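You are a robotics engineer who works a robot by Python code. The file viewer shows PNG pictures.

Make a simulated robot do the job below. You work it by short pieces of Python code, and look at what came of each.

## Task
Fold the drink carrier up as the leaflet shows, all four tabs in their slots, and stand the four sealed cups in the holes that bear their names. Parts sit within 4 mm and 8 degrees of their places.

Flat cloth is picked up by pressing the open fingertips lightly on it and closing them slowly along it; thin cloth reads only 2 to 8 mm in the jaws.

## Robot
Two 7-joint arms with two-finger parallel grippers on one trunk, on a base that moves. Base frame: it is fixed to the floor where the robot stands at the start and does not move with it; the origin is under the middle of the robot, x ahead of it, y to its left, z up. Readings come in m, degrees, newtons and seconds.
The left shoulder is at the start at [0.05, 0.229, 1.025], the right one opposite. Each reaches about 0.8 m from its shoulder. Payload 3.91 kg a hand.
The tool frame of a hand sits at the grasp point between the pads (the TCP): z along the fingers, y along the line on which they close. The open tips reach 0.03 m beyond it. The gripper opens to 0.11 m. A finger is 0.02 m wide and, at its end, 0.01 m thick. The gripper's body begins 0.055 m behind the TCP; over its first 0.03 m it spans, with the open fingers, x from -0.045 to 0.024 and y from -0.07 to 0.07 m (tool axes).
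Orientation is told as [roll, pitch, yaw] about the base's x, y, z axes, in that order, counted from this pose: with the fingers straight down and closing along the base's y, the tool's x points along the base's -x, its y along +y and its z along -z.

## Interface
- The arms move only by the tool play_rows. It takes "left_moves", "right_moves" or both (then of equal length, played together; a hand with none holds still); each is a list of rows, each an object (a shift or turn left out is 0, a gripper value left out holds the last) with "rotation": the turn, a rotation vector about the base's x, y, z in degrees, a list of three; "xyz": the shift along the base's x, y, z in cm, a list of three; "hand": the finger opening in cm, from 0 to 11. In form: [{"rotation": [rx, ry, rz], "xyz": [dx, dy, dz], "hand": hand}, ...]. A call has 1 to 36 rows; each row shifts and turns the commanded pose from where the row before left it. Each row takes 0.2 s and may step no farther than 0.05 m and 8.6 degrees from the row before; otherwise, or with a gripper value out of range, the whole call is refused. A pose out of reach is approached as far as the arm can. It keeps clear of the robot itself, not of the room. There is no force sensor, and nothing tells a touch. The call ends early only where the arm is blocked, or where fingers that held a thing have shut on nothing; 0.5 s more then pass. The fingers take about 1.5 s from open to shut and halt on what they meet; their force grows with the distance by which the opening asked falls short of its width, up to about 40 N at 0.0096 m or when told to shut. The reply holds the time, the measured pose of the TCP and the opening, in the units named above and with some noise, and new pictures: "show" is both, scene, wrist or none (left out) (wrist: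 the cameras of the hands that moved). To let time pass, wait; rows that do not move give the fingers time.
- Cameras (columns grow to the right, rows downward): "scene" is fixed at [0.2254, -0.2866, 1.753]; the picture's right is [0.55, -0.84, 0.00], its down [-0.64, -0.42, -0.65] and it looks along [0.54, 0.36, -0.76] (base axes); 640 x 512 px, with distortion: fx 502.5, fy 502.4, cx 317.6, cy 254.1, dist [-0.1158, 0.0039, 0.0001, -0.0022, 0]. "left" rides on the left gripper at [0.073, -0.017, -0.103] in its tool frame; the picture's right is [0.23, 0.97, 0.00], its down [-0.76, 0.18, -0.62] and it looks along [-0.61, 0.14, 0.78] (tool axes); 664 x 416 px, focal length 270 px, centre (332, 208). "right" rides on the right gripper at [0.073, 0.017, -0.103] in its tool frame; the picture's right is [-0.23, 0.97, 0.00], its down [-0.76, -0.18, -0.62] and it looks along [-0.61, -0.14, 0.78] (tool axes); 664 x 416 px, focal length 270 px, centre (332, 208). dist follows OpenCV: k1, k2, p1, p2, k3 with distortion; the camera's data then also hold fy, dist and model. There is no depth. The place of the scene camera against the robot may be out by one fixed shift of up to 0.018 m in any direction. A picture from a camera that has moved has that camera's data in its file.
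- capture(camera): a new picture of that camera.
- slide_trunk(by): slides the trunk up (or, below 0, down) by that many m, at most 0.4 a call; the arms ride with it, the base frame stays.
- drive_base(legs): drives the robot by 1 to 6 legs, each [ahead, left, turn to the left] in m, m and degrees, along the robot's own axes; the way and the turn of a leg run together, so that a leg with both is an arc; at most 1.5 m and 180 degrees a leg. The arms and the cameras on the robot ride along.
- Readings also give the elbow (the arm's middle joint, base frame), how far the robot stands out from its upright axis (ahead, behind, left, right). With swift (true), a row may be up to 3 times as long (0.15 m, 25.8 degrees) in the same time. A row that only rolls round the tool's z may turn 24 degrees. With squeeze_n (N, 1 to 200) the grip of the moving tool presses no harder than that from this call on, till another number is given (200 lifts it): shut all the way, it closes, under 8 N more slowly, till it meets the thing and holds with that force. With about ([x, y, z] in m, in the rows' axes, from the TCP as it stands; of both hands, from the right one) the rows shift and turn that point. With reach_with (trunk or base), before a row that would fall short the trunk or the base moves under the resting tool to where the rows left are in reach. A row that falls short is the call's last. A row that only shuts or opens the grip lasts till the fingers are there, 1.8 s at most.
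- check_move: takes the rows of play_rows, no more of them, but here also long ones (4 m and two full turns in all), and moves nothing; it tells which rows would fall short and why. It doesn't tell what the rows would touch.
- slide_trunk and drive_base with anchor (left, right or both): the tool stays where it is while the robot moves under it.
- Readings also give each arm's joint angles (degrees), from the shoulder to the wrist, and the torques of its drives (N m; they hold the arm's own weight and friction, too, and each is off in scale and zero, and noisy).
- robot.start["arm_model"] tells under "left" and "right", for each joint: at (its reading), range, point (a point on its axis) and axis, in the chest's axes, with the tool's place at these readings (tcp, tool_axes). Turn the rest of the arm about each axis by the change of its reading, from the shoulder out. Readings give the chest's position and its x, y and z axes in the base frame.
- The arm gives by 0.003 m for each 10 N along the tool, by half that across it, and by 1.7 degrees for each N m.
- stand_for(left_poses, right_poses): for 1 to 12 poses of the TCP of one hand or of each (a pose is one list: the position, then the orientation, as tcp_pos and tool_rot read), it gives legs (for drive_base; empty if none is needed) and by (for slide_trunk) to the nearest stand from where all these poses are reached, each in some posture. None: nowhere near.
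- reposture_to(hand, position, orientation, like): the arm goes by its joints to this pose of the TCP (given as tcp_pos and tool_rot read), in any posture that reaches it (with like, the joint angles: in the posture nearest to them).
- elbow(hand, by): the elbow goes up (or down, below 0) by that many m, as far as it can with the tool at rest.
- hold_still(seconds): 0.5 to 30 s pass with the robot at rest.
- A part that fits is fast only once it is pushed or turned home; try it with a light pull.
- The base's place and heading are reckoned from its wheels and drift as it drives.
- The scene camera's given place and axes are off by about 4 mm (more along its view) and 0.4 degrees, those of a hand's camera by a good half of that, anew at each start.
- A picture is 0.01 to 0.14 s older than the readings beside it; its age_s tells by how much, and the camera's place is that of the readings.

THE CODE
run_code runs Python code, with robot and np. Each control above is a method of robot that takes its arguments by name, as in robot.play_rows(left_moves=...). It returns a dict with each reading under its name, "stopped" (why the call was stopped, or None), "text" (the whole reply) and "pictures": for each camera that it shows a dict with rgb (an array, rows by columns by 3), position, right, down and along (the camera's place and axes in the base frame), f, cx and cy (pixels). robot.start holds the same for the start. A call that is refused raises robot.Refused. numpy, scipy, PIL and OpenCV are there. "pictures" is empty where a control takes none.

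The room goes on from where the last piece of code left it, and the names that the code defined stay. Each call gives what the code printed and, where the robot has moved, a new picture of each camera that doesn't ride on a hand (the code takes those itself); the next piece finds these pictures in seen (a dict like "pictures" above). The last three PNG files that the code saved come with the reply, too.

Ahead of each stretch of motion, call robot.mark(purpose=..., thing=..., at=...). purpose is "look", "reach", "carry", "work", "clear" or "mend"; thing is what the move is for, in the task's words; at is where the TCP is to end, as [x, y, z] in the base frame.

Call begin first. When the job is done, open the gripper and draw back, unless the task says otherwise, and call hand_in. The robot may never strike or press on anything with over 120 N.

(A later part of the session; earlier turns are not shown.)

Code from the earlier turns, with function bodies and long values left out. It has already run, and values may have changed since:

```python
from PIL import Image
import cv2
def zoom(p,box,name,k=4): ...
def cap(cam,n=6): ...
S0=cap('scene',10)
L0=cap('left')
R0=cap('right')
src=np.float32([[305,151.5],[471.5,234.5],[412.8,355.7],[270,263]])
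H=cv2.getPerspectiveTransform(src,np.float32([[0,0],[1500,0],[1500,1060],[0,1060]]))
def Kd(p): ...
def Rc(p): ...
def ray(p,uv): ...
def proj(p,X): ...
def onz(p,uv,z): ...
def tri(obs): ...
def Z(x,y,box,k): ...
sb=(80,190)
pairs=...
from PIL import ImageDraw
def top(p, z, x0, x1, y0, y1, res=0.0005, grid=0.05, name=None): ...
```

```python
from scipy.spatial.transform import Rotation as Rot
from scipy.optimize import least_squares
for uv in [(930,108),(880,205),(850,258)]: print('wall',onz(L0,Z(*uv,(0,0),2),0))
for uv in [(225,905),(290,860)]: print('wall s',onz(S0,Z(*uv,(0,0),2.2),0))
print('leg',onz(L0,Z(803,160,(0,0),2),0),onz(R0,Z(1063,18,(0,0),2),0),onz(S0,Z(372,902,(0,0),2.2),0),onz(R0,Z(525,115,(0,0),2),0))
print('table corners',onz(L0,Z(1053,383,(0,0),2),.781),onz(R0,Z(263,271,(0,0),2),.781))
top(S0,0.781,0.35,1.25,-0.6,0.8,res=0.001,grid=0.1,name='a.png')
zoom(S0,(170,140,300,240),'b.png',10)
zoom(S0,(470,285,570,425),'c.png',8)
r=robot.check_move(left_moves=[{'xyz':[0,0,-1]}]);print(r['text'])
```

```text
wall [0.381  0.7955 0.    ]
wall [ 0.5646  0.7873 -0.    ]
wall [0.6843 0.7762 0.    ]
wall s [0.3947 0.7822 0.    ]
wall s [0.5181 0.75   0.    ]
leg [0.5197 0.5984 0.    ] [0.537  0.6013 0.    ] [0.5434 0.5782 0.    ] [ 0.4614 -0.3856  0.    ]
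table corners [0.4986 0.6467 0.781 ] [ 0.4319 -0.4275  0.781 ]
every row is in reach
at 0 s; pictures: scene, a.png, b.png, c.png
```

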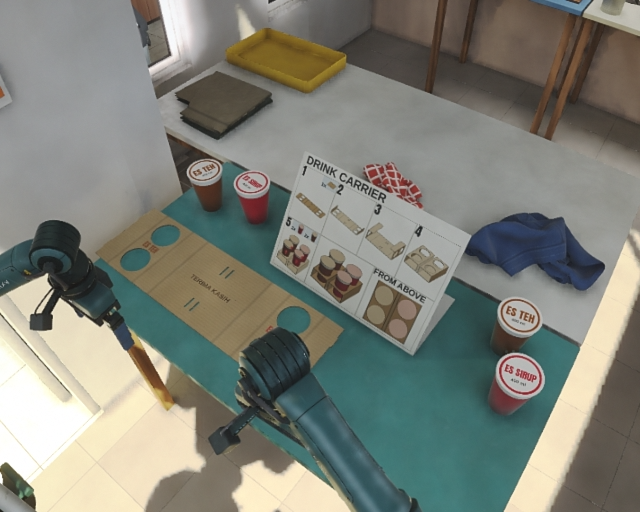

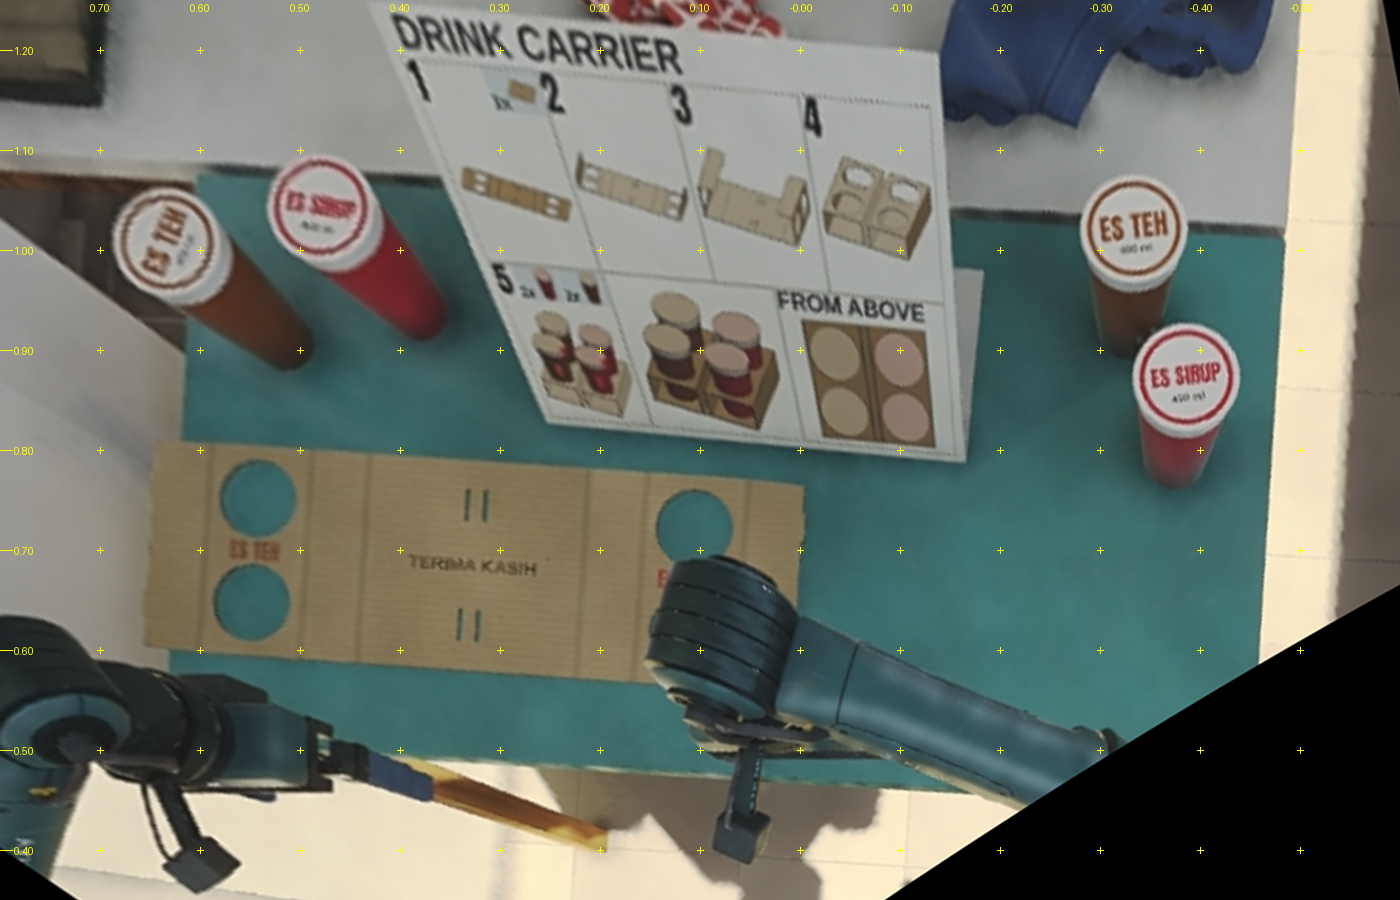

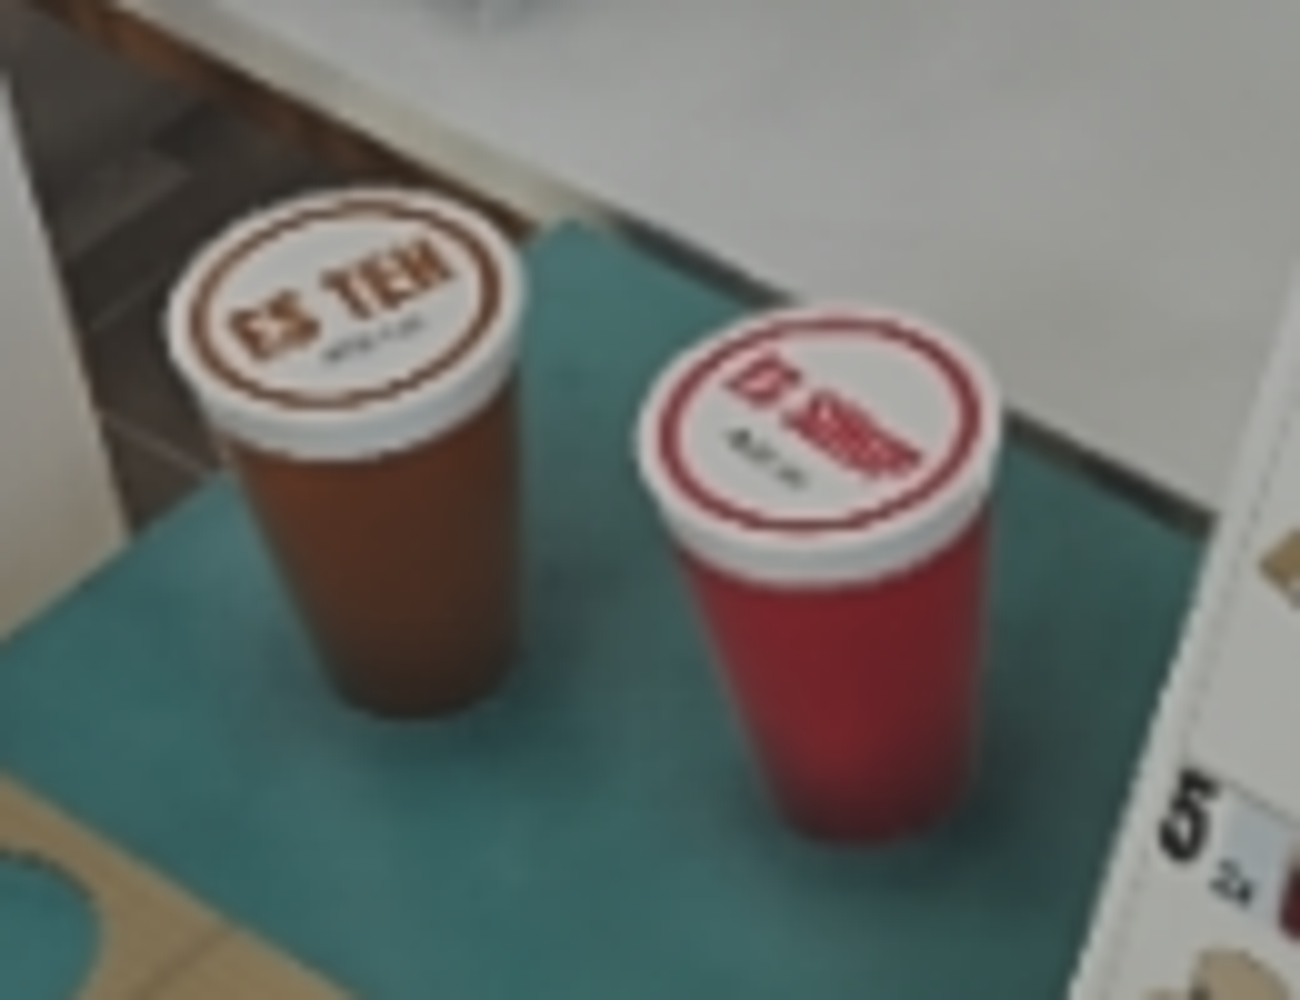

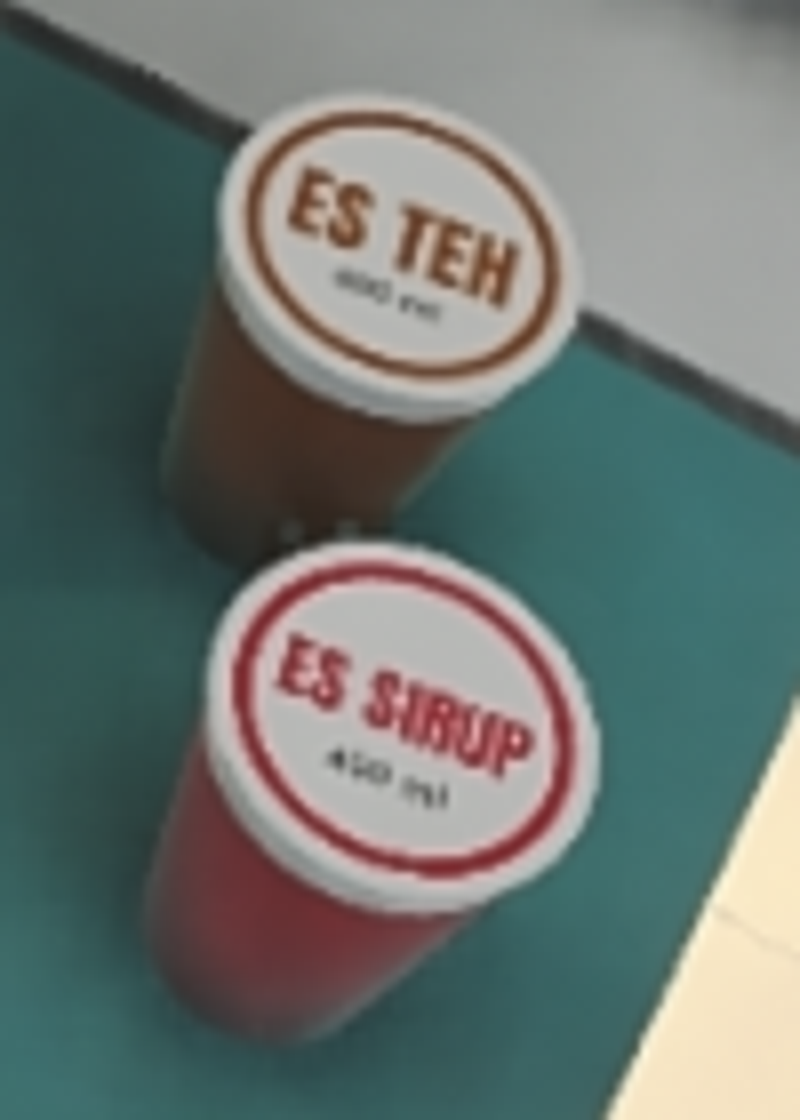

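```python
AM=robot.start['arm_model']
R_DOWN=np.diag([-1.,1,-1])
def rpy2R(rpy): return Rot.from_euler('xyz',rpy,degrees=True).as_matrix()@R_DOWN
def R2rpy(R): return Rot.from_matrix(R@R_DOWN.T).as_euler('xyz',degrees=True)
def rv(axis,deg): a=np.array(axis,float); return Rot.from_rotvec(a/np.linalg.norm(a)*np.radians(deg)).as_matrix()
def fk(side,q,chest=(0,0,1.0256),full=False):
    m=AM[side];R=np.eye(3);t=np.zeros(3);pts=[]
    for i in range(7):
        p=np.array(m['point'][i]);pts.append(R@p+t+chest)
        Ri=rv(m['axis'][i],q[i]-m['at'][i]); t=t+R@(p-Ri@p);R=R@Ri
    P=R@np.array(m['tcp'])+t+chest; Rt=R@np.array(m['tool_axes']).T
    return (P,Rt,pts) if full else (P,Rt)
def ik(side,P,R,q0,chest=(0,0,1.0256),w=1e-4):
    rg=np.array(AM[side]['range']);q0=np.clip(q0,rg[:,0]+1.1,rg[:,1]-1.1)
    def f(q):
        p,r=fk(side,q,chest); return np.r_[(p-P)*10,Rot.from_matrix(r@R.T).as_rotvec(),w*(q-q0)]
    s=least_squares(f,q0,bounds=(rg[:,0]+1,rg[:,1]-1),x_scale=50,max_nfev=60); return s.x,np.linalg.norm(s.fun[:6])
for sd in ['left','right']:
    P,R_,pts=fk(sd,np.zeros(7),full=True);print(sd,P,R_,np.array(pts),sep='\n')
YAW=-3.6
U=rv([0,0,1],YAW)[:,0];V=rv([0,0,1],YAW)[:,1];W=np.array([0,0,1.])
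def chain(t1,t2,t3,g=0.025):
    a=np.radians(np.cumsum([t1,t2,t3]));l=[0.057,0.102,g]
    return 0.109+np.dot(l,np.cos(a)),np.dot(l,np.sin(a)),t1+t2+t3
def gpose(side,ang,C,camin=True):
    s=1 if side=='left' else -1
    v,z,ph=chain(*ang)
    x=-s*V if camin else s*V
    R=np.array([x,np.cross(U,x),U]).T
    return C+s*v*V+z*W, rv(U,s*ph)@R
C=np.array([0.425,0.0,0.782])
path=[(0,0,a) for a in range(0,90,30)]+[(0,a,90) for a in range(0,90,30)]+[(a,90,90) for a in range(0,91,30)]
for sd in ['left']:
  for camin in [True,False]:
    print(sd,camin)
    for j7 in [-150,150]:
      q=np.array([0,30,0,100,0,0,j7])
      for a in path:
        q,e=ik(sd,*gpose(sd,a,C,camin),q); print(a,q.round(0),round(e,3),fk(sd,q,full=True)[2][3])
```

```text
left
[0.0501 0.2288 0.2256]
[[-1.      0.0001 -0.0001]
 [ 0.0001  1.     -0.0002]
 [ 0.0001 -0.0002 -1.    ]]
[[0.05   0.1646 1.0256]
 [0.05   0.229  1.0256]
 [0.05   0.229  0.9326]
 [0.07   0.2289 0.7156]
 [0.0501 0.2289 0.6196]
 [0.0501 0.2289 0.4156]
 [0.0501 0.2289 0.3606]]
right
[ 0.0499 -0.229   0.2257]
[[-1.      0.0001 -0.    ]
 [ 0.0001  1.     -0.0001]
 [ 0.     -0.0001 -1.    ]]
[[ 0.05   -0.1646  1.0256]
 [ 0.05   -0.229   1.0256]
 [ 0.05   -0.229   0.9326]
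 [ 0.07   -0.2289  0.7156]
 [ 0.0499 -0.229   0.6197]
 [ 0.0499 -0.2291  0.4157]
 [ 0.05   -0.2291  0.3607]]
left True
(0, 0, 0) [ -20.   48.  -14.  123.  -61.  -30. -171.] 0.0 [-0.0022  0.457   0.8212]
(0, 0, 30) [  76.   70. -129.  125.  -55.  -72. -171.] 0.001 [0.1621 0.5157 0.9839]
(0, 0, 60) [  90.   69. -146.  119.  -72.  -67. -171.] 0.355 [0.169  0.5155 1.0084]
(0, 0, 90) [ -22.   22.    4.  128. -163.   16. -171.] 0.116 [-0.0365  0.3471  0.7516]
(0, 30, 90) [ -14.   48.   -1.  137. -163.   34. -171.] 0.347 [0.0182 0.458  0.8181]
(0, 60, 90) [  38.   67.  -49.  143. -163.   62. -171.] 0.48 [0.1437 0.5089 0.9288]
(0, 90, 90) [ 117.    9. -146.  138. -163.  109. -118.] 0.206 [0.333  0.2657 1.1483]
(30, 90, 90) [ 117.   -2. -146.  135. -163.  110. -144.] 0.056 [0.3336 0.2081 1.1506]
(60, 90, 90) [ 113.  -13. -146.  127. -159.  111. -170.] 0.0 [0.3323 0.1491 1.1277]
(90, 90, 90) [ 114.  -22. -146.  122. -147.  101. -171.] 0.453 [0.3161 0.1025 1.1241]
(0, 0, 0) [-23.  24.   2. 123. -20. -11. 133.] 0.0 [-0.0414  0.3555  0.757 ]
(0, 0, 30) [-23.  30.  -1. 125. -33. -16. 119.] 0.0 [-0.0346  0.3828  0.7693]
(0, 0, 60) [-21.  37.  -7. 127. -43. -23. 104.] 0.0 [-0.0208  0.4149  0.787 ]
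(0, 0, 90) [-18.  45. -15. 128. -50. -32.  84.] 0.0 [0.0003 0.4435 0.8064]
(0, 30, 90) [ -6.  54. -26. 136. -41. -47.  51.] 0.0 [0.0474 0.474  0.8346]
(0, 60, 90) [  9.  50. -40. 140. -37. -59.  13.] 0.0 [0.0963 0.4596 0.8226]
(0, 90, 90) [ 19.  41. -54. 139. -40. -69. -21.] 0.0 [0.1408 0.422  0.7997]
(30, 90, 90) [ 28.  32. -66. 135. -43. -79. -52.] 0.0 [0.1871 0.3768 0.7892]
(60, 90, 90) [ 34.  24. -76. 127. -48. -85. -77.] 0.0 [0.216  0.3391 0.7872]
(90, 90, 90) [ 37.  20. -86. 117. -51. -88. -98.] 0.0 [0.2306 0.3184 0.7891]
left False
(0, 0, 0) [ -22.   11.    9.  123.   36.  -14. -112.] 0.0 [-0.043   0.2916  0.7359]
(0, 0, 30) [ -22.   14.    7.  125.   22.  -14. -125.] 0.0 [-0.0419  0.3071  0.7393]
(0, 0, 60) [ -21.   17.    5.  127.    7.  -16. -139.] 0.0 [-0.04    0.3199  0.7425]
(0, 0, 90) [ -21.   19.    1.  128.   -9.  -17. -153.] 0.0 [-0.0373  0.3322  0.7459]
(0, 30, 90) [ -16.   27.   -6.  136.  -20.  -31. -169.] 0.0 [-0.0088  0.3666  0.7533]
(0, 60, 90) [   5.   47.  -35.  140.  -36.  -57. -171.] 0.0 [0.0838 0.4473 0.8071]
(0, 90, 90) [  69.   48. -106.  139.  -33.  -92. -171.] 0.0 [0.2542 0.4475 0.9415]
(30, 90, 90) [ 101.   18. -135.  135.   -8. -112. -171.] 0.0 [0.3463 0.3121 1.0684]
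(60, 90, 90) [ 113.  -12. -146.  127.   21. -111. -171.] 0.0 [0.3338 0.1521 1.1261]
(90, 90, 90) [ 114.  -22. -146.  122.   33. -101. -171.] 0.453 [0.3161 0.1025 1.1241]
(0, 0, 0) [-22.  36.  -5. 123. 129.  19. 171.] 0.0 [-0.0284  0.4081  0.7841]
(0, 0, 30) [-20.  46. -11. 125. 125.  28. 151.] 0.0 [-0.0079  0.4481  0.813 ]
(0, 0, 60) [-16.  53. -19. 127. 125.  37. 126.] 0.0 [0.0162 0.4739 0.8374]
(0, 0, 90) [-10.  57. -28. 128. 125.  43.  98.] 0.0 [0.0371 0.4849 0.8499]
(0, 30, 90) [  2.  61. -37. 136. 137.  53.  59.] 0.0 [0.072  0.4947 0.8662]
(0, 60, 90) [ 16.  55. -48. 140. 142.  63.  19.] 0.0 [0.1149 0.474  0.8459]
(0, 90, 90) [ 26.  44. -61. 139. 140.  73. -16.] 0.0 [0.1597 0.4338 0.8193]
(30, 90, 90) [ 34.  34. -71. 135. 138.  83. -48.] 0.0 [0.207  0.3858 0.8082]
(60, 90, 90) [ 40.  25. -82. 127. 135.  89. -73.] 0.0 [0.2373 0.3442 0.8062]
(90, 90, 90) [ 43.  21. -92. 117. 132.  92. -94.] 0.0 [0.2527 0.319  0.808 ]
at 0 s; pictures: none, as the robot has not moved
```

```python
def ik_sw(side,P,R,sw,q0,chest):
    s=1 if side=='left' else -1
    def f(q):
        p,r,pts=fk(side,q,chest,True); sh,el,wr=pts[1],pts[3],pts[5]
        n=(wr-sh)/np.linalg.norm(wr-sh); d=-W+n*n[2]; d/=np.linalg.norm(d); o=np.cross(n,d)*s
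        e=el-sh; a=np.arctan2(e@o,e@d)
        return np.r_[(p-P)*10,Rot.from_matrix(r@R.T).as_rotvec(),a-np.radians(sw)]
    r=least_squares(f,q0,x_scale=50,max_nfev=40); return r.x,np.linalg.norm(r.fun)
path=[(0,0,0),(0,0,45),(0,0,90),(0,45,90),(0,90,90),(45,90,90),(90,90,90)]
for ch in [(0,0,1.0256),(-0.12,0,1.0256)]:
  for sw in [15,35,60,85]:
    print(ch,sw); q=np.array([37,20,-86,117,-51,-88,-98.])
    for a in path[::-1]:
        q,e=ik_sw('left',*gpose('left',a,C),sw,q,ch)
        if a in path[::2]: print('  ',a,q.round(0),round(e,3))
```

```text
(0, 0, 1.0256) 15
   (90, 90, 90) [   7.   11.  -58.  117.  -65.  -61. -115.] 0.0
   (0, 90, 90) [ -5.  17. -28. 139. -35. -48. -51.] 0.0
   (0, 0, 90) [-21.   9.   6. 128.  21. -18. -10.] 0.0
   (0, 0, 0) [-21.   6.  12. 123.  48. -17.  54.] 0.0
(0, 0, 1.0256) 35
   (90, 90, 90) [  23.   18.  -73.  117.  -58.  -76. -106.] 0.0
   (0, 90, 90) [  7.  32. -40. 139. -40. -60. -32.] 0.0
   (0, 0, 90) [-21.  26.  -3. 128. -26. -19.  49.] 0.0
   (0, 0, 0) [-23.  23.   2. 123. -18. -11. 130.] 0.0
(0, 0, 1.0256) 60
   (90, 90, 90) [ 45.  20. -94. 117. -46. -94. -93.] 0.0
   (0, 90, 90) [ 30.  46. -65. 139. -40. -75. -13.] 0.0
   (0, 0, 90) [-16.  48. -17. 128. -52. -35.  88.] 0.0
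   (0, 0, 0) [-21.  45. -12. 123. -60. -27. 185.] 0.0
(0, 0, 1.0256) 85
   (90, 90, 90) [  67.   15. -114.  117.  -31. -107.  -75.] 0.0
   (0, 90, 90) [  64.   49. -101.  139.  -34.  -90.    6.] 0.0
   (0, 0, 90) [  6.  67. -48. 128. -56. -53. 108.] 0.0
   (0, 0, 0) [ -5.  65. -37. 123. -63. -46. 203.] 0.0
(-0.12, 0, 1.0256) 15
   (90, 90, 90) [  17.    2.  -44.   99.  -57.  -46. -117.] 0.0
   (0, 90, 90) [ 13.  10. -22. 117. -24. -42. -58.] 0.0
   (0, 0, 90) [  3.  12.  -0. 108.  12. -20.   1.] 0.0
   (0, 0, 0) [  2.  12.   4. 103.  29. -16.  74.] 0.0
(-0.12, 0, 1.0256) 35
   (90, 90, 90) [  29.   11.  -58.   99.  -51.  -59. -106.] 0.0
   (0, 90, 90) [ 21.  25. -35. 117. -29. -50. -36.] 0.0
   (0, 0, 90) [  5.  28. -13. 108. -22. -21.  49.] 0.0
   (0, 0, 0) [  3.  28.  -9. 103. -21. -14. 138.] 0.0
(-0.12, 0, 1.0256) 60
   (90, 90, 90) [ 47.  18. -80.  99. -41. -73. -91.] 0.0
   (0, 90, 90) [ 39.  39. -59. 117. -30. -60. -13.] 0.0
   (0, 0, 90) [ 15.  46. -35. 108. -42. -33.  88.] 0.0
   (0, 0, 0) [ 11.  46. -31. 103. -50. -27. 185.] 0.0
(-0.12, 0, 1.0256) 85
   (90, 90, 90) [  66.   18. -103.   99.  -28.  -84.  -75.] 0.0
   (0, 90, 90) [ 66.  45. -91. 117. -26. -71.   8.] 0.0
   (0, 0, 90) [ 40.  59. -71. 108. -46. -47. 111.] 0.0
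   (0, 0, 0) [ 34.  59. -65. 103. -53. -43. 207.] 0.0
at 0 s; pictures: none, as the robot has not moved
```

```python
def plane(p,O,ea,eb,a0,a1,b0,b1,res,grid=0.01,name=None):
    # columns: a from a0 to a1 ; rows: b from b1 down to b0
    A,B=np.meshgrid(np.arange(a0,a1,res),np.arange(b1,b0,-res))
    uv=proj(p,np.array(O)+A[...,None]*np.array(ea)+B[...,None]*np.array(eb)).astype(np.float32)
    im=Image.fromarray(cv2.remap(p['rgb'],uv[...,0],uv[...,1],cv2.INTER_CUBIC))
    if grid:
        d=ImageDraw.Draw(im)
        for b in np.arange(np.ceil(b0/grid)*grid,b1,grid):
            r=(b1-b)/res; d.text((2,r-5),'%.0f'%(b*1000),fill=(255,255,0))
            for a in np.arange(np.ceil(a0/grid)*grid,a1,grid):
                c=(a-a0)/res; d.line([(c-3,r),(c+3,r)],fill=(255,255,0));d.line([(c,r-3),(c,r+3)],fill=(255,255,0))
        for a in np.arange(np.ceil(a0/grid)*grid,a1,grid): d.text(((a-a0)/res-8,2),'%.0f'%(a*1000),fill=(255,255,0))
    if name: im.save(name)
    return im
st=robot.start
Rl=rpy2R(st['right_tool_rot']);Pl=np.array(st['right_tcp_pos'])
plane(R0,Pl+Rl[:,0]*0.01,Rl[:,1],Rl[:,2],-0.1,0.1,-0.08,0.05,0.00014,name='a.png')
C0=np.array([0.671,0.339,0.783])
plane(R0,C0,-V,U,-0.12,0.35,-0.12,0.12,0.0003,0.02,'b.png')
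plane(L0,C0,-V,U,-0.35,0.35,-0.25,0.03,0.0004,0.05,'c.png')
```

```text
at 0 s; pictures: a.png, b.png, c.png
```

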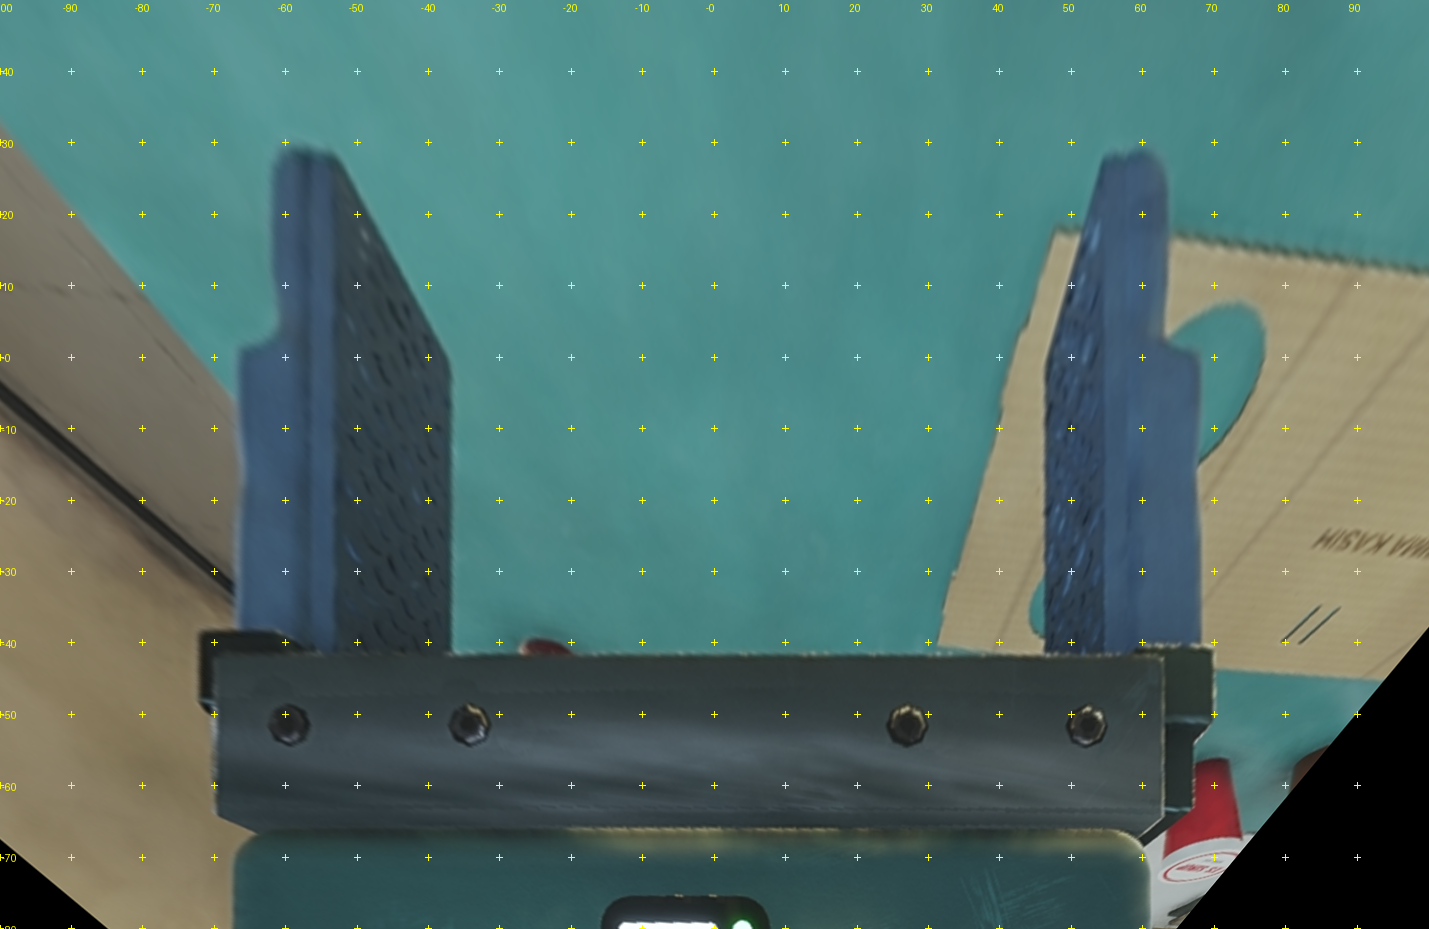

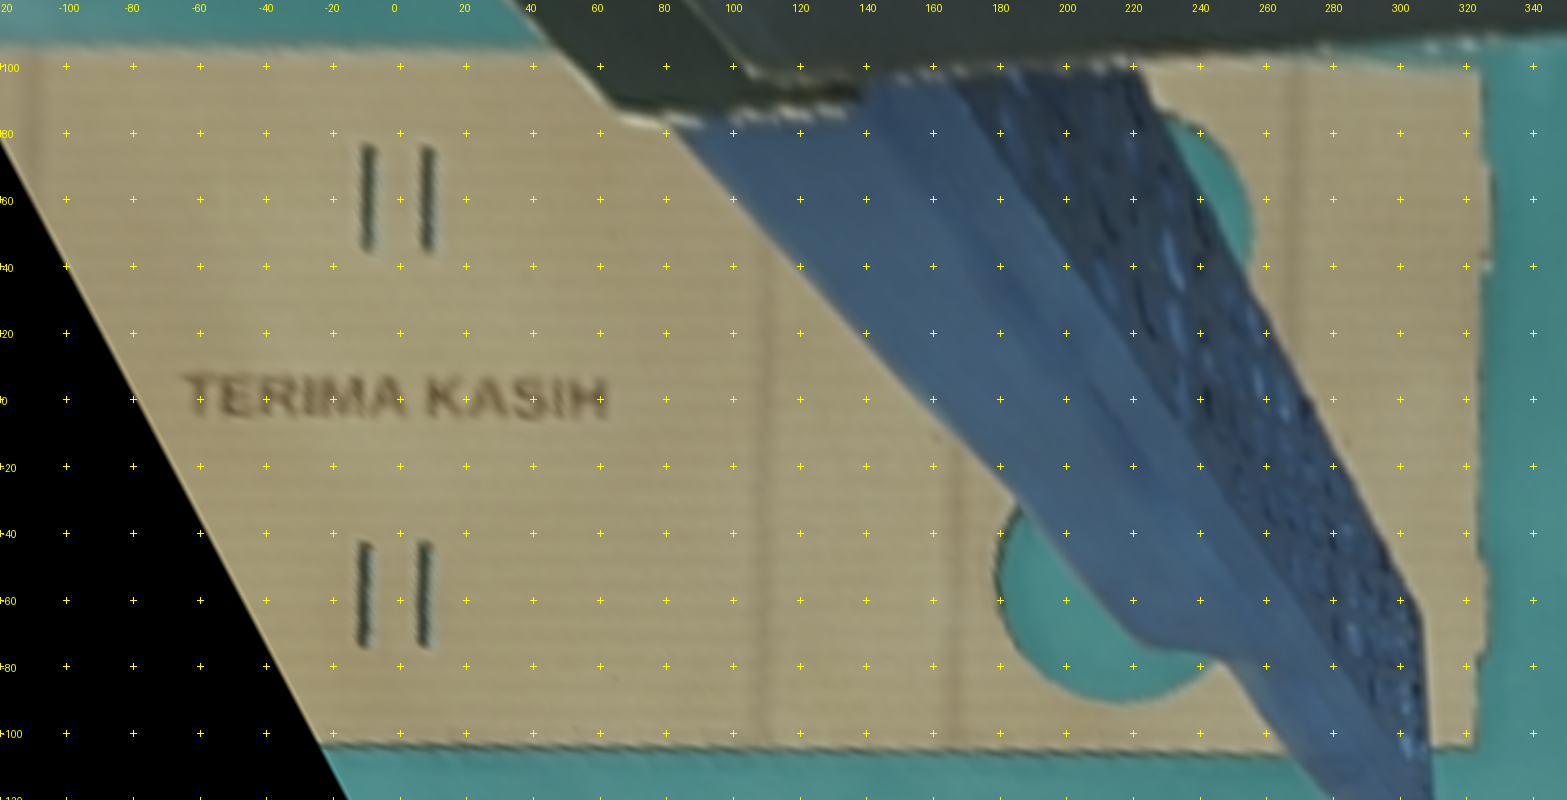

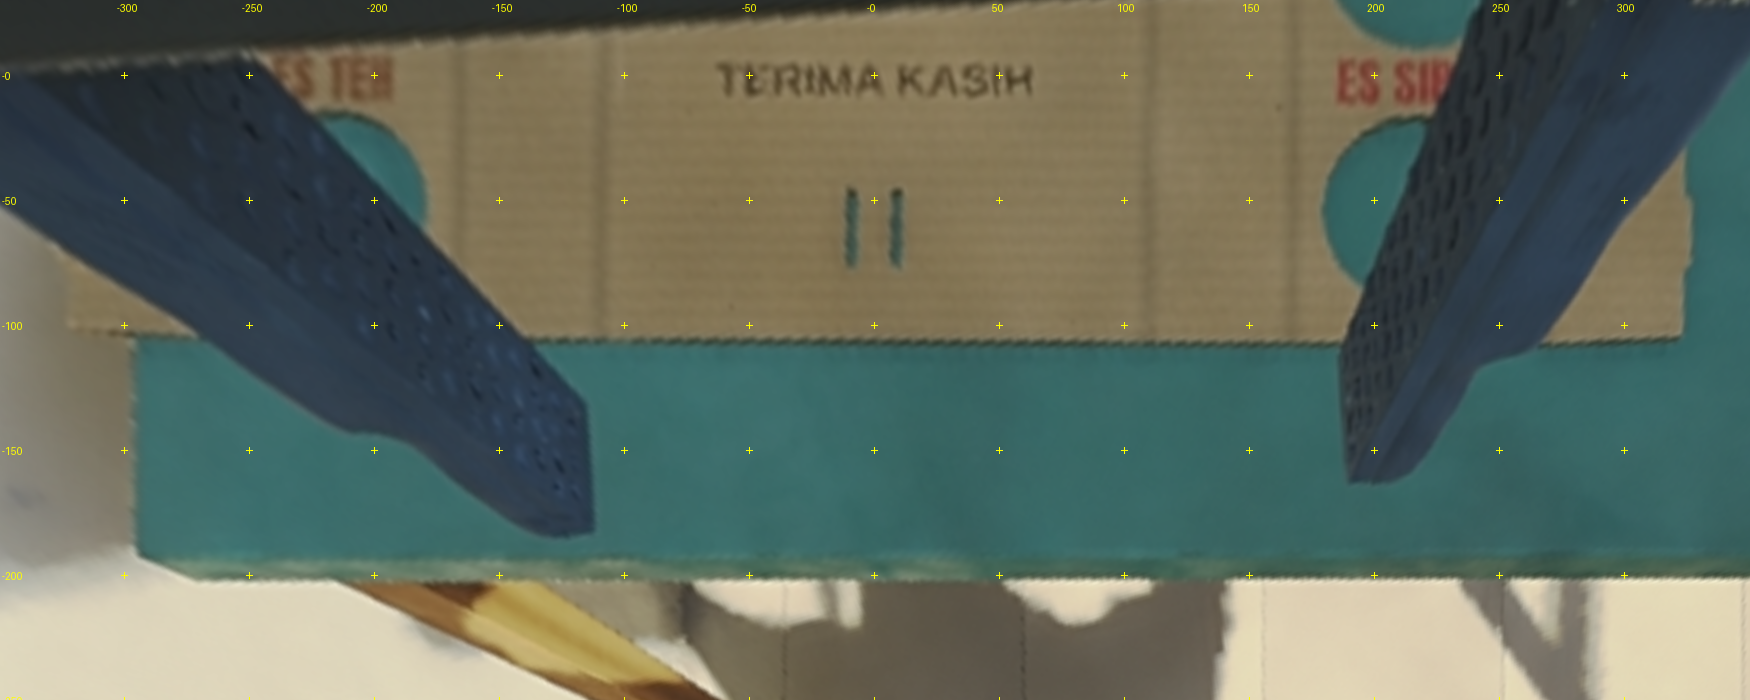

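```python
from scipy.interpolate import PchipInterpolator
ST=robot.start
def meas(sd,st=None):
    st=st or ST; return np.array(st[sd+'_tcp_pos'],float),rpy2R(st[sd+'_tool_rot'])
CMD={sd:list(meas(sd)) for sd in ['left','right']}
def ang(Ra,Rb): return np.degrees(Rot.from_matrix(Rb@Ra.T).magnitude())
def rows_of(sd,poses,start=None):
    P,R=start or CMD[sd];rows=[]
    for p in poses:
        r={'xyz':[float(v) for v in (p[0]-P)*100],'rotation':[float(v) for v in Rot.from_matrix(p[1]@R.T).as_rotvec(degrees=True)]}
        if len(p)>2 and p[2] is not None: r['hand']=float(p[2])
        rows.append(r);P,R=p[0],p[1]
    return rows
def ease(n,ramp=0.3):
    t=(np.arange(n)+.5)/n; v=np.minimum(1,np.minimum(t,1-t)/ramp); return np.cumsum(v)/v.sum()
def route(sd,wps,vp=0.04,vr=7.5,n=None,hand=None,start=None):
    P0,R0_=start or CMD[sd]
    Ps=[np.array(P0)]+[np.array(w[0],float) for w in wps];Rs=[R0_]+[w[1] for w in wps]
    d=[max(np.linalg.norm(Ps[i+1]-Ps[i])/vp,ang(Rs[i],Rs[i+1])/vr,1e-3) for i in range(len(wps))]
    s=np.r_[0,np.cumsum(d)]
    Q=[Rot.from_matrix(R).as_quat() for R in Rs]
    for i in range(1,len(Q)):
        if Q[i]@Q[i-1]<0: Q[i]=-Q[i]
    fp=PchipInterpolator(s,np.array(Ps));fq=PchipInterpolator(s,np.array(Q))
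    m=n or max(2,int(np.ceil(s[-1]/0.7)))
    while True:
        out=[(fp(e*s[-1]),Rot.from_quat(fq(e*s[-1])).as_matrix(),hand) for e in ease(m)]
        rr=rows_of(sd,out,(P0,R0_))
        if n or (max(np.linalg.norm(r['xyz']) for r in rr)<4.9 and max(np.linalg.norm(r['rotation']) for r in rr)<8.5): return out
        m+=1
def both(wl,wr,hl=None,hr=None,**k):
    n=max(len(route('left',wl,**k)),len(route('right',wr,**k)))
    return dict(left=route('left',wl,n=n,hand=hl,**k),right=route('right',wr,n=n,hand=hr,**k))
def show(sds=('left','right')):
    print('t',ST['t'],'stopped',ST['stopped'],'base',ST['robot x, y, heading'],'chest',ST['chest position'])
    for sd in sds:
        P,R=meas(sd)
        print(sd,P,ST[sd+'_tool_rot'],'open',ST[sd+'_opening'],'| err mm',((P-CMD[sd][0])*1000).round(1),'deg',Rot.from_matrix(R@CMD[sd][1].T).as_rotvec(degrees=True).round(2))
        print('   q',ST[sd+'_joint angles'],'tq',ST[sd+'_joint torques'],'elbow',ST[sd+'_elbow'])
LOG=[]
def play(left=None,right=None,quiet=False,**kw):
    global ST
    mv={k:v for k,v in (('left',left),('right',right)) if v}
    n=len(next(iter(mv.values()))); parts=int(np.ceil(n/36)); ch=int(np.ceil(n/parts))
    for i in range(0,n,ch):
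        ST=robot.play_rows(**{sd+'_moves':rows_of(sd,v[i:i+ch]) for sd,v in mv.items()},**kw)
        for sd,v in mv.items(): CMD[sd]=[np.array(v[i:i+ch][-1][0]),v[i:i+ch][-1][1]]
        LOG.append({k:v for k,v in ST.items() if k!='pictures'})
        if ST['stopped']: print('STOPPED',ST['text']);break
    if not quiet: show(mv.keys())
    return not ST['stopped']
def check(left=None,right=None):
    mv={k:v for k,v in (('left',left),('right',right)) if v}
    t=robot.check_move(**{sd+'_moves':rows_of(sd,v) for sd,v in mv.items()})['text']; print(t); return t.startswith('every row is in reach')
def sync(sd): CMD[sd]=list(meas(sd))
def mark(p,t,a): robot.mark(purpose=p,thing=t,at=[round(float(v),4) for v in a])
Rp=rpy2R([0,-15,-4.05])
def tip_tcp(contact,R):  # lowest fingertip edge at contact
    sx=1 if R[2,0]<0 else -1
    return np.array(contact)-0.03*R[:,2]-sx*0.01*R[:,0]
c1=C0-0.025*U; c2=c1-0.121*U-0.22*V
Pa=tip_tcp(c1+0.04*W,Rp)
ok=check(left=[(Pa,Rp),(tip_tcp(c1,Rp),Rp),(tip_tcp(c2,Rp),Rp)])
if ok:
    mark('reach','drink carrier',tip_tcp(c1,Rp))
    play(left=route('left',[(Pa,Rp)]))
    L1=cap('left');zoom(L1,(0,0,664,416),'a.png',2)
    plane(L1,C0,-V,U,-0.2,0.2,-0.22,0.12,0.0003,0.02,'b.png')
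```

```text
every row is in reach
t 2.9 stopped None base [0.0006, 0.0034, 0.1] chest [-0.0004, -0.0005, 1.0258]
left [0.6485 0.3396 0.8551] [-0.1, -14.9, -3.9] open 0.11 | err mm [ 0.6 -0.8  0.5] deg [-0.09  0.11  0.12]
   q [93.5, 38.2, -94.8, 53.8, -89.1, 74.9, -168.1] tq [13.36, 0.05, 7.64, 1.27, -0.25, -0.3, 0.04] elbow [0.3052, 0.4053, 1.0427]
at 3 s; pictures: scene, a.png, b.png
```

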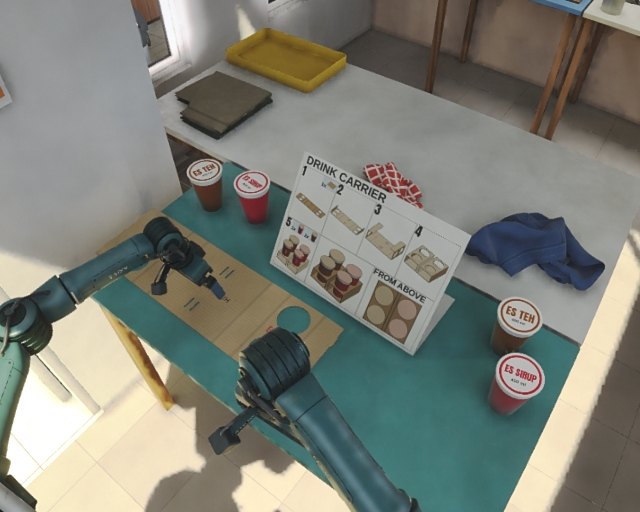

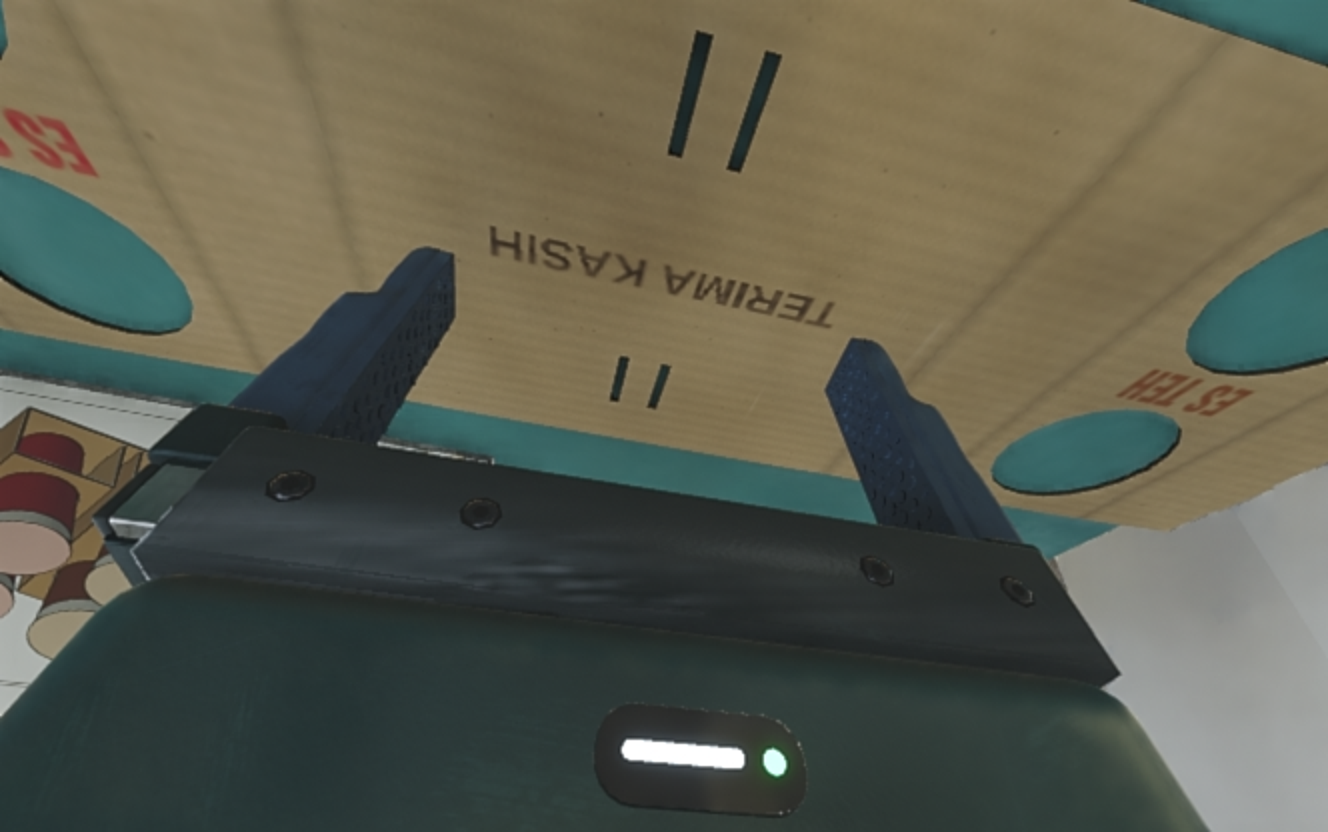

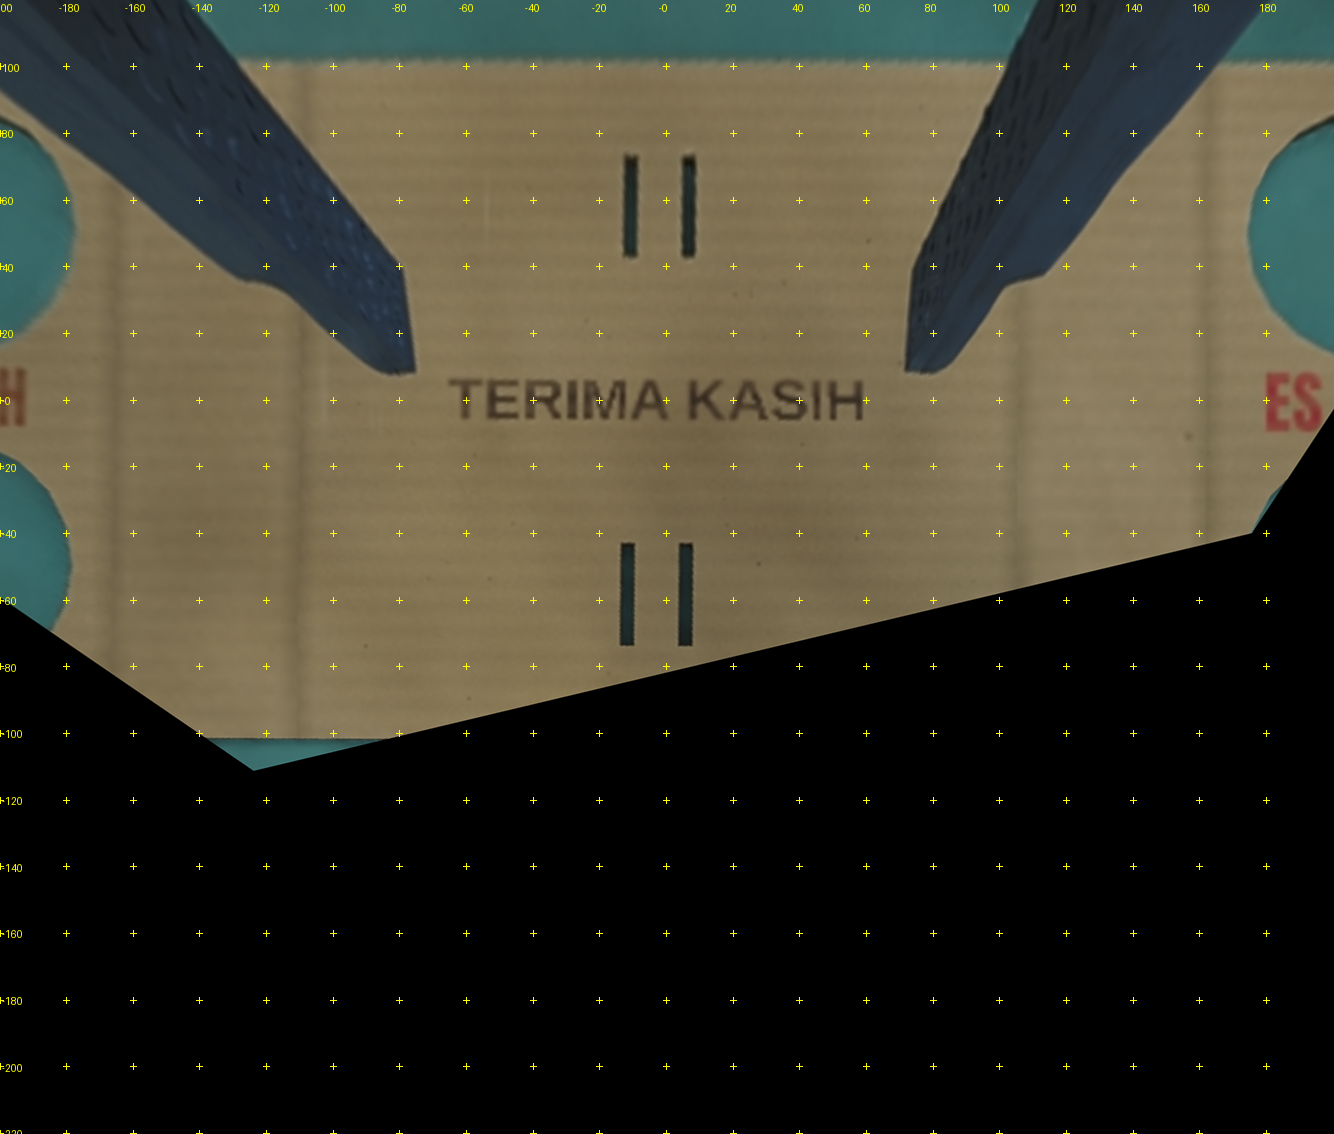

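```python
def avg(n=12,cam='left'):
    rs=[robot.capture(camera=cam) for i in range(n)]
    ks=[k for k in rs[0] if k.endswith(('tcp_pos','tool_rot','torques','opening','angles'))]
    return {k:np.mean([r[k] for r in rs],0) for k in ks},{k:np.std([r[k] for r in rs],0) for k in ks}
print(robot.capture(camera='left').keys())
a0,s0=avg(6);print({k:v for k,v in a0.items() if 'left' in k},{k:v for k,v in s0.items() if 'left' in k})
Pc=tip_tcp(np.r_[c1[:2],0.778],Rp)
play(left=route('left',[(Pc,Rp)],vp=0.012))
L2=cap('left');zoom(L2,(0,0,664,416),'a.png',2)
plane(L2,C0-0.004*W,-V,U,-0.2,0.2,-0.12,0.12,0.0003,0.02,'b.png')
a1,s1=avg(6);print({k:v for k,v in a1.items() if 'left' in k},Pc)
```

```text
dict_keys(['stopped', 'text', 'taken', 'pictures'])
{} {}
t 4.4 stopped None base [0.0006, 0.0034, 0.1] chest [-0.0014, -0.0004, 1.0258]
left [0.6487 0.3408 0.8141] [0.0, -15.1, -4.0] open 0.11 | err mm [0.8 0.4 4.5] deg [-0.01 -0.1   0.05]
   q [89.4, 38.2, -95.2, 53.8, -90.2, 70.4, -167.8] tq [10.06, 0.71, 4.15, 1.63, -0.14, -0.23, -0.29] elbow [0.3048, 0.4042, 1.0224]
{} [0.6479 0.3404 0.8096]
at 4 s; pictures: scene, a.png, b.png
```

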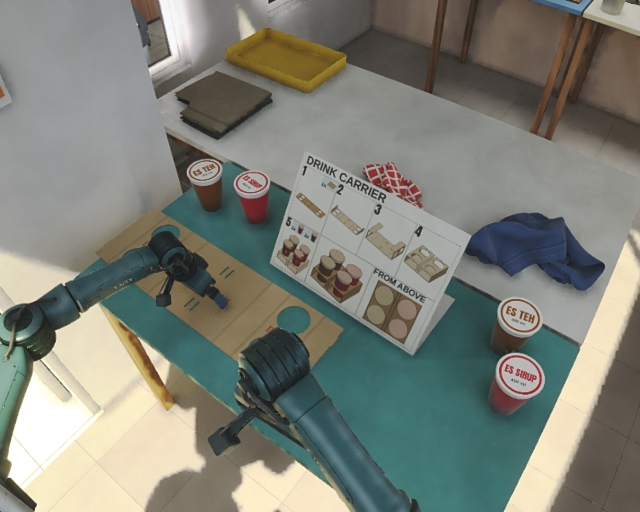

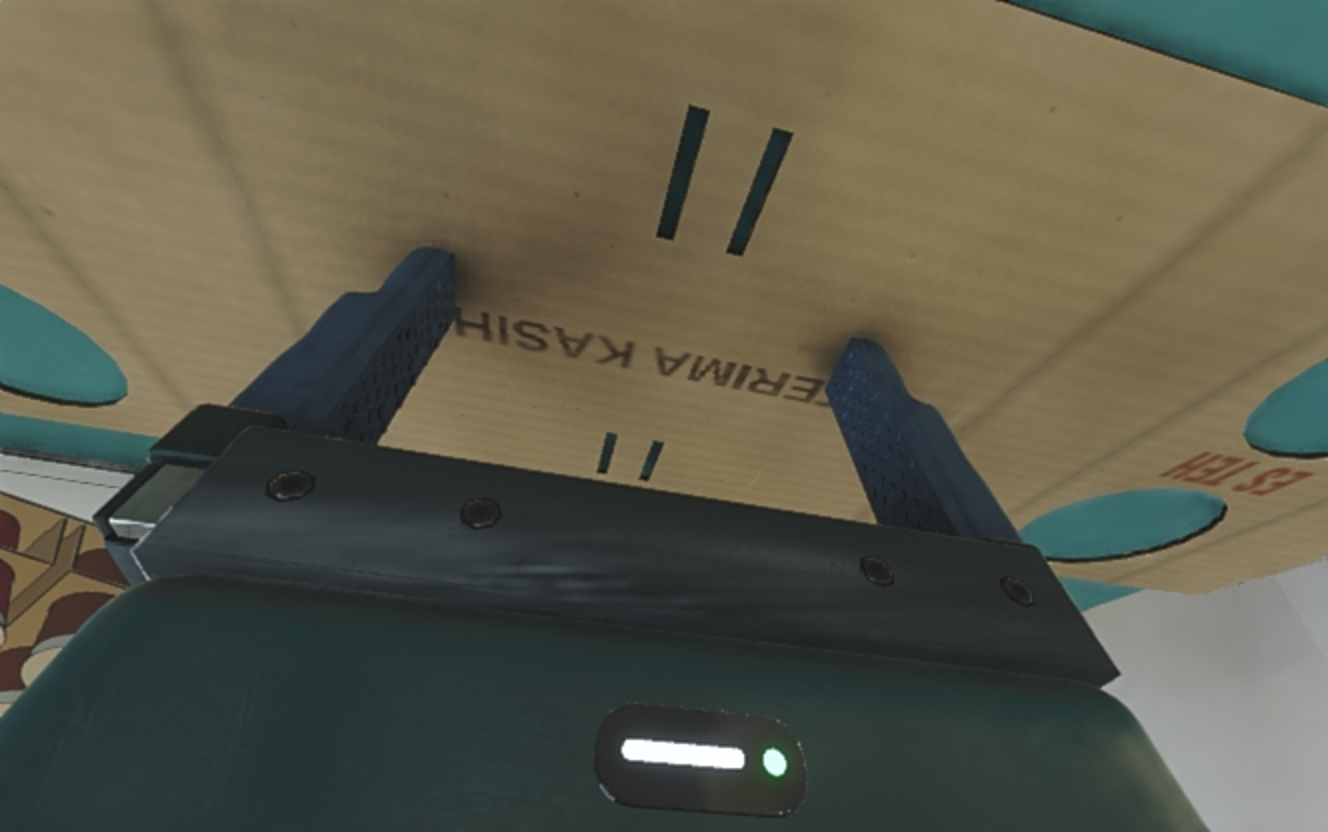

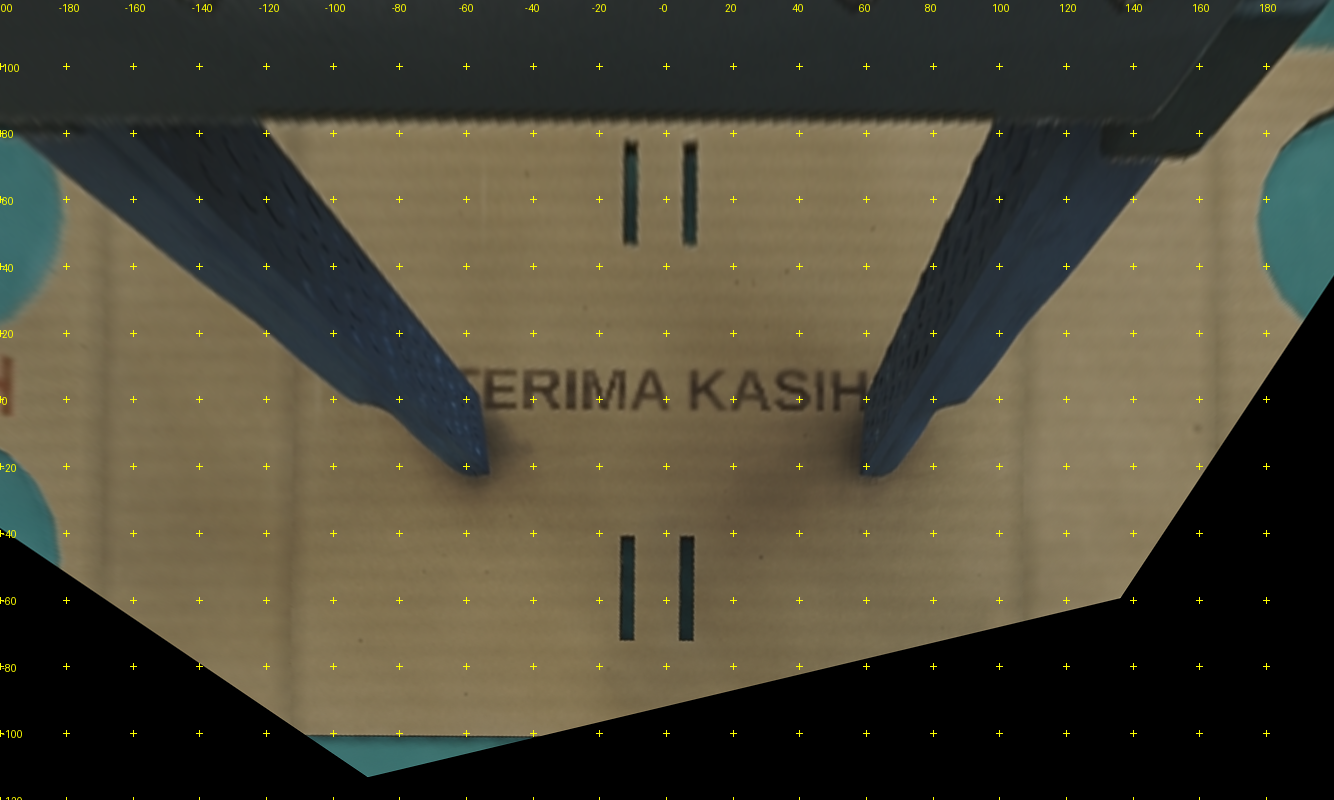

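```python
ZB=0.7825
Rp2=rpy2R([0,-15,-3.6])
Pend=tip_tcp(np.r_[c2[:2],0.7795],Rp2)
Pst=tip_tcp(np.r_[c1[:2],0.7795],Rp)
mark('work','drink carrier',Pend)
play(left=route('left',[(Pst+(Pend-Pst)*0.2,Rp)],vp=0.018))
L3=cap('left');zoom(L3,(0,0,664,416),'a.png',2)
```

```text
t 5.5 stopped None base [0.0006, 0.0034, 0.1] chest [-0.0009, -0.0002, 1.0256]
left [0.6226 0.2994 0.8158] [0.0, -15.4, -4.1] open 0.1099 | err mm [1.6 1.4 4.7] deg [-0.03 -0.4  -0.05]
   q [90.4, 41.1, -96.3, 67.7, -93.5, 70.3, -156.5] tq [10.56, -0.35, 6.53, 1.78, 0.47, 0.05, 0.05] elbow [0.2978, 0.4185, 1.0262]
at 6 s; pictures: scene, a.png
```

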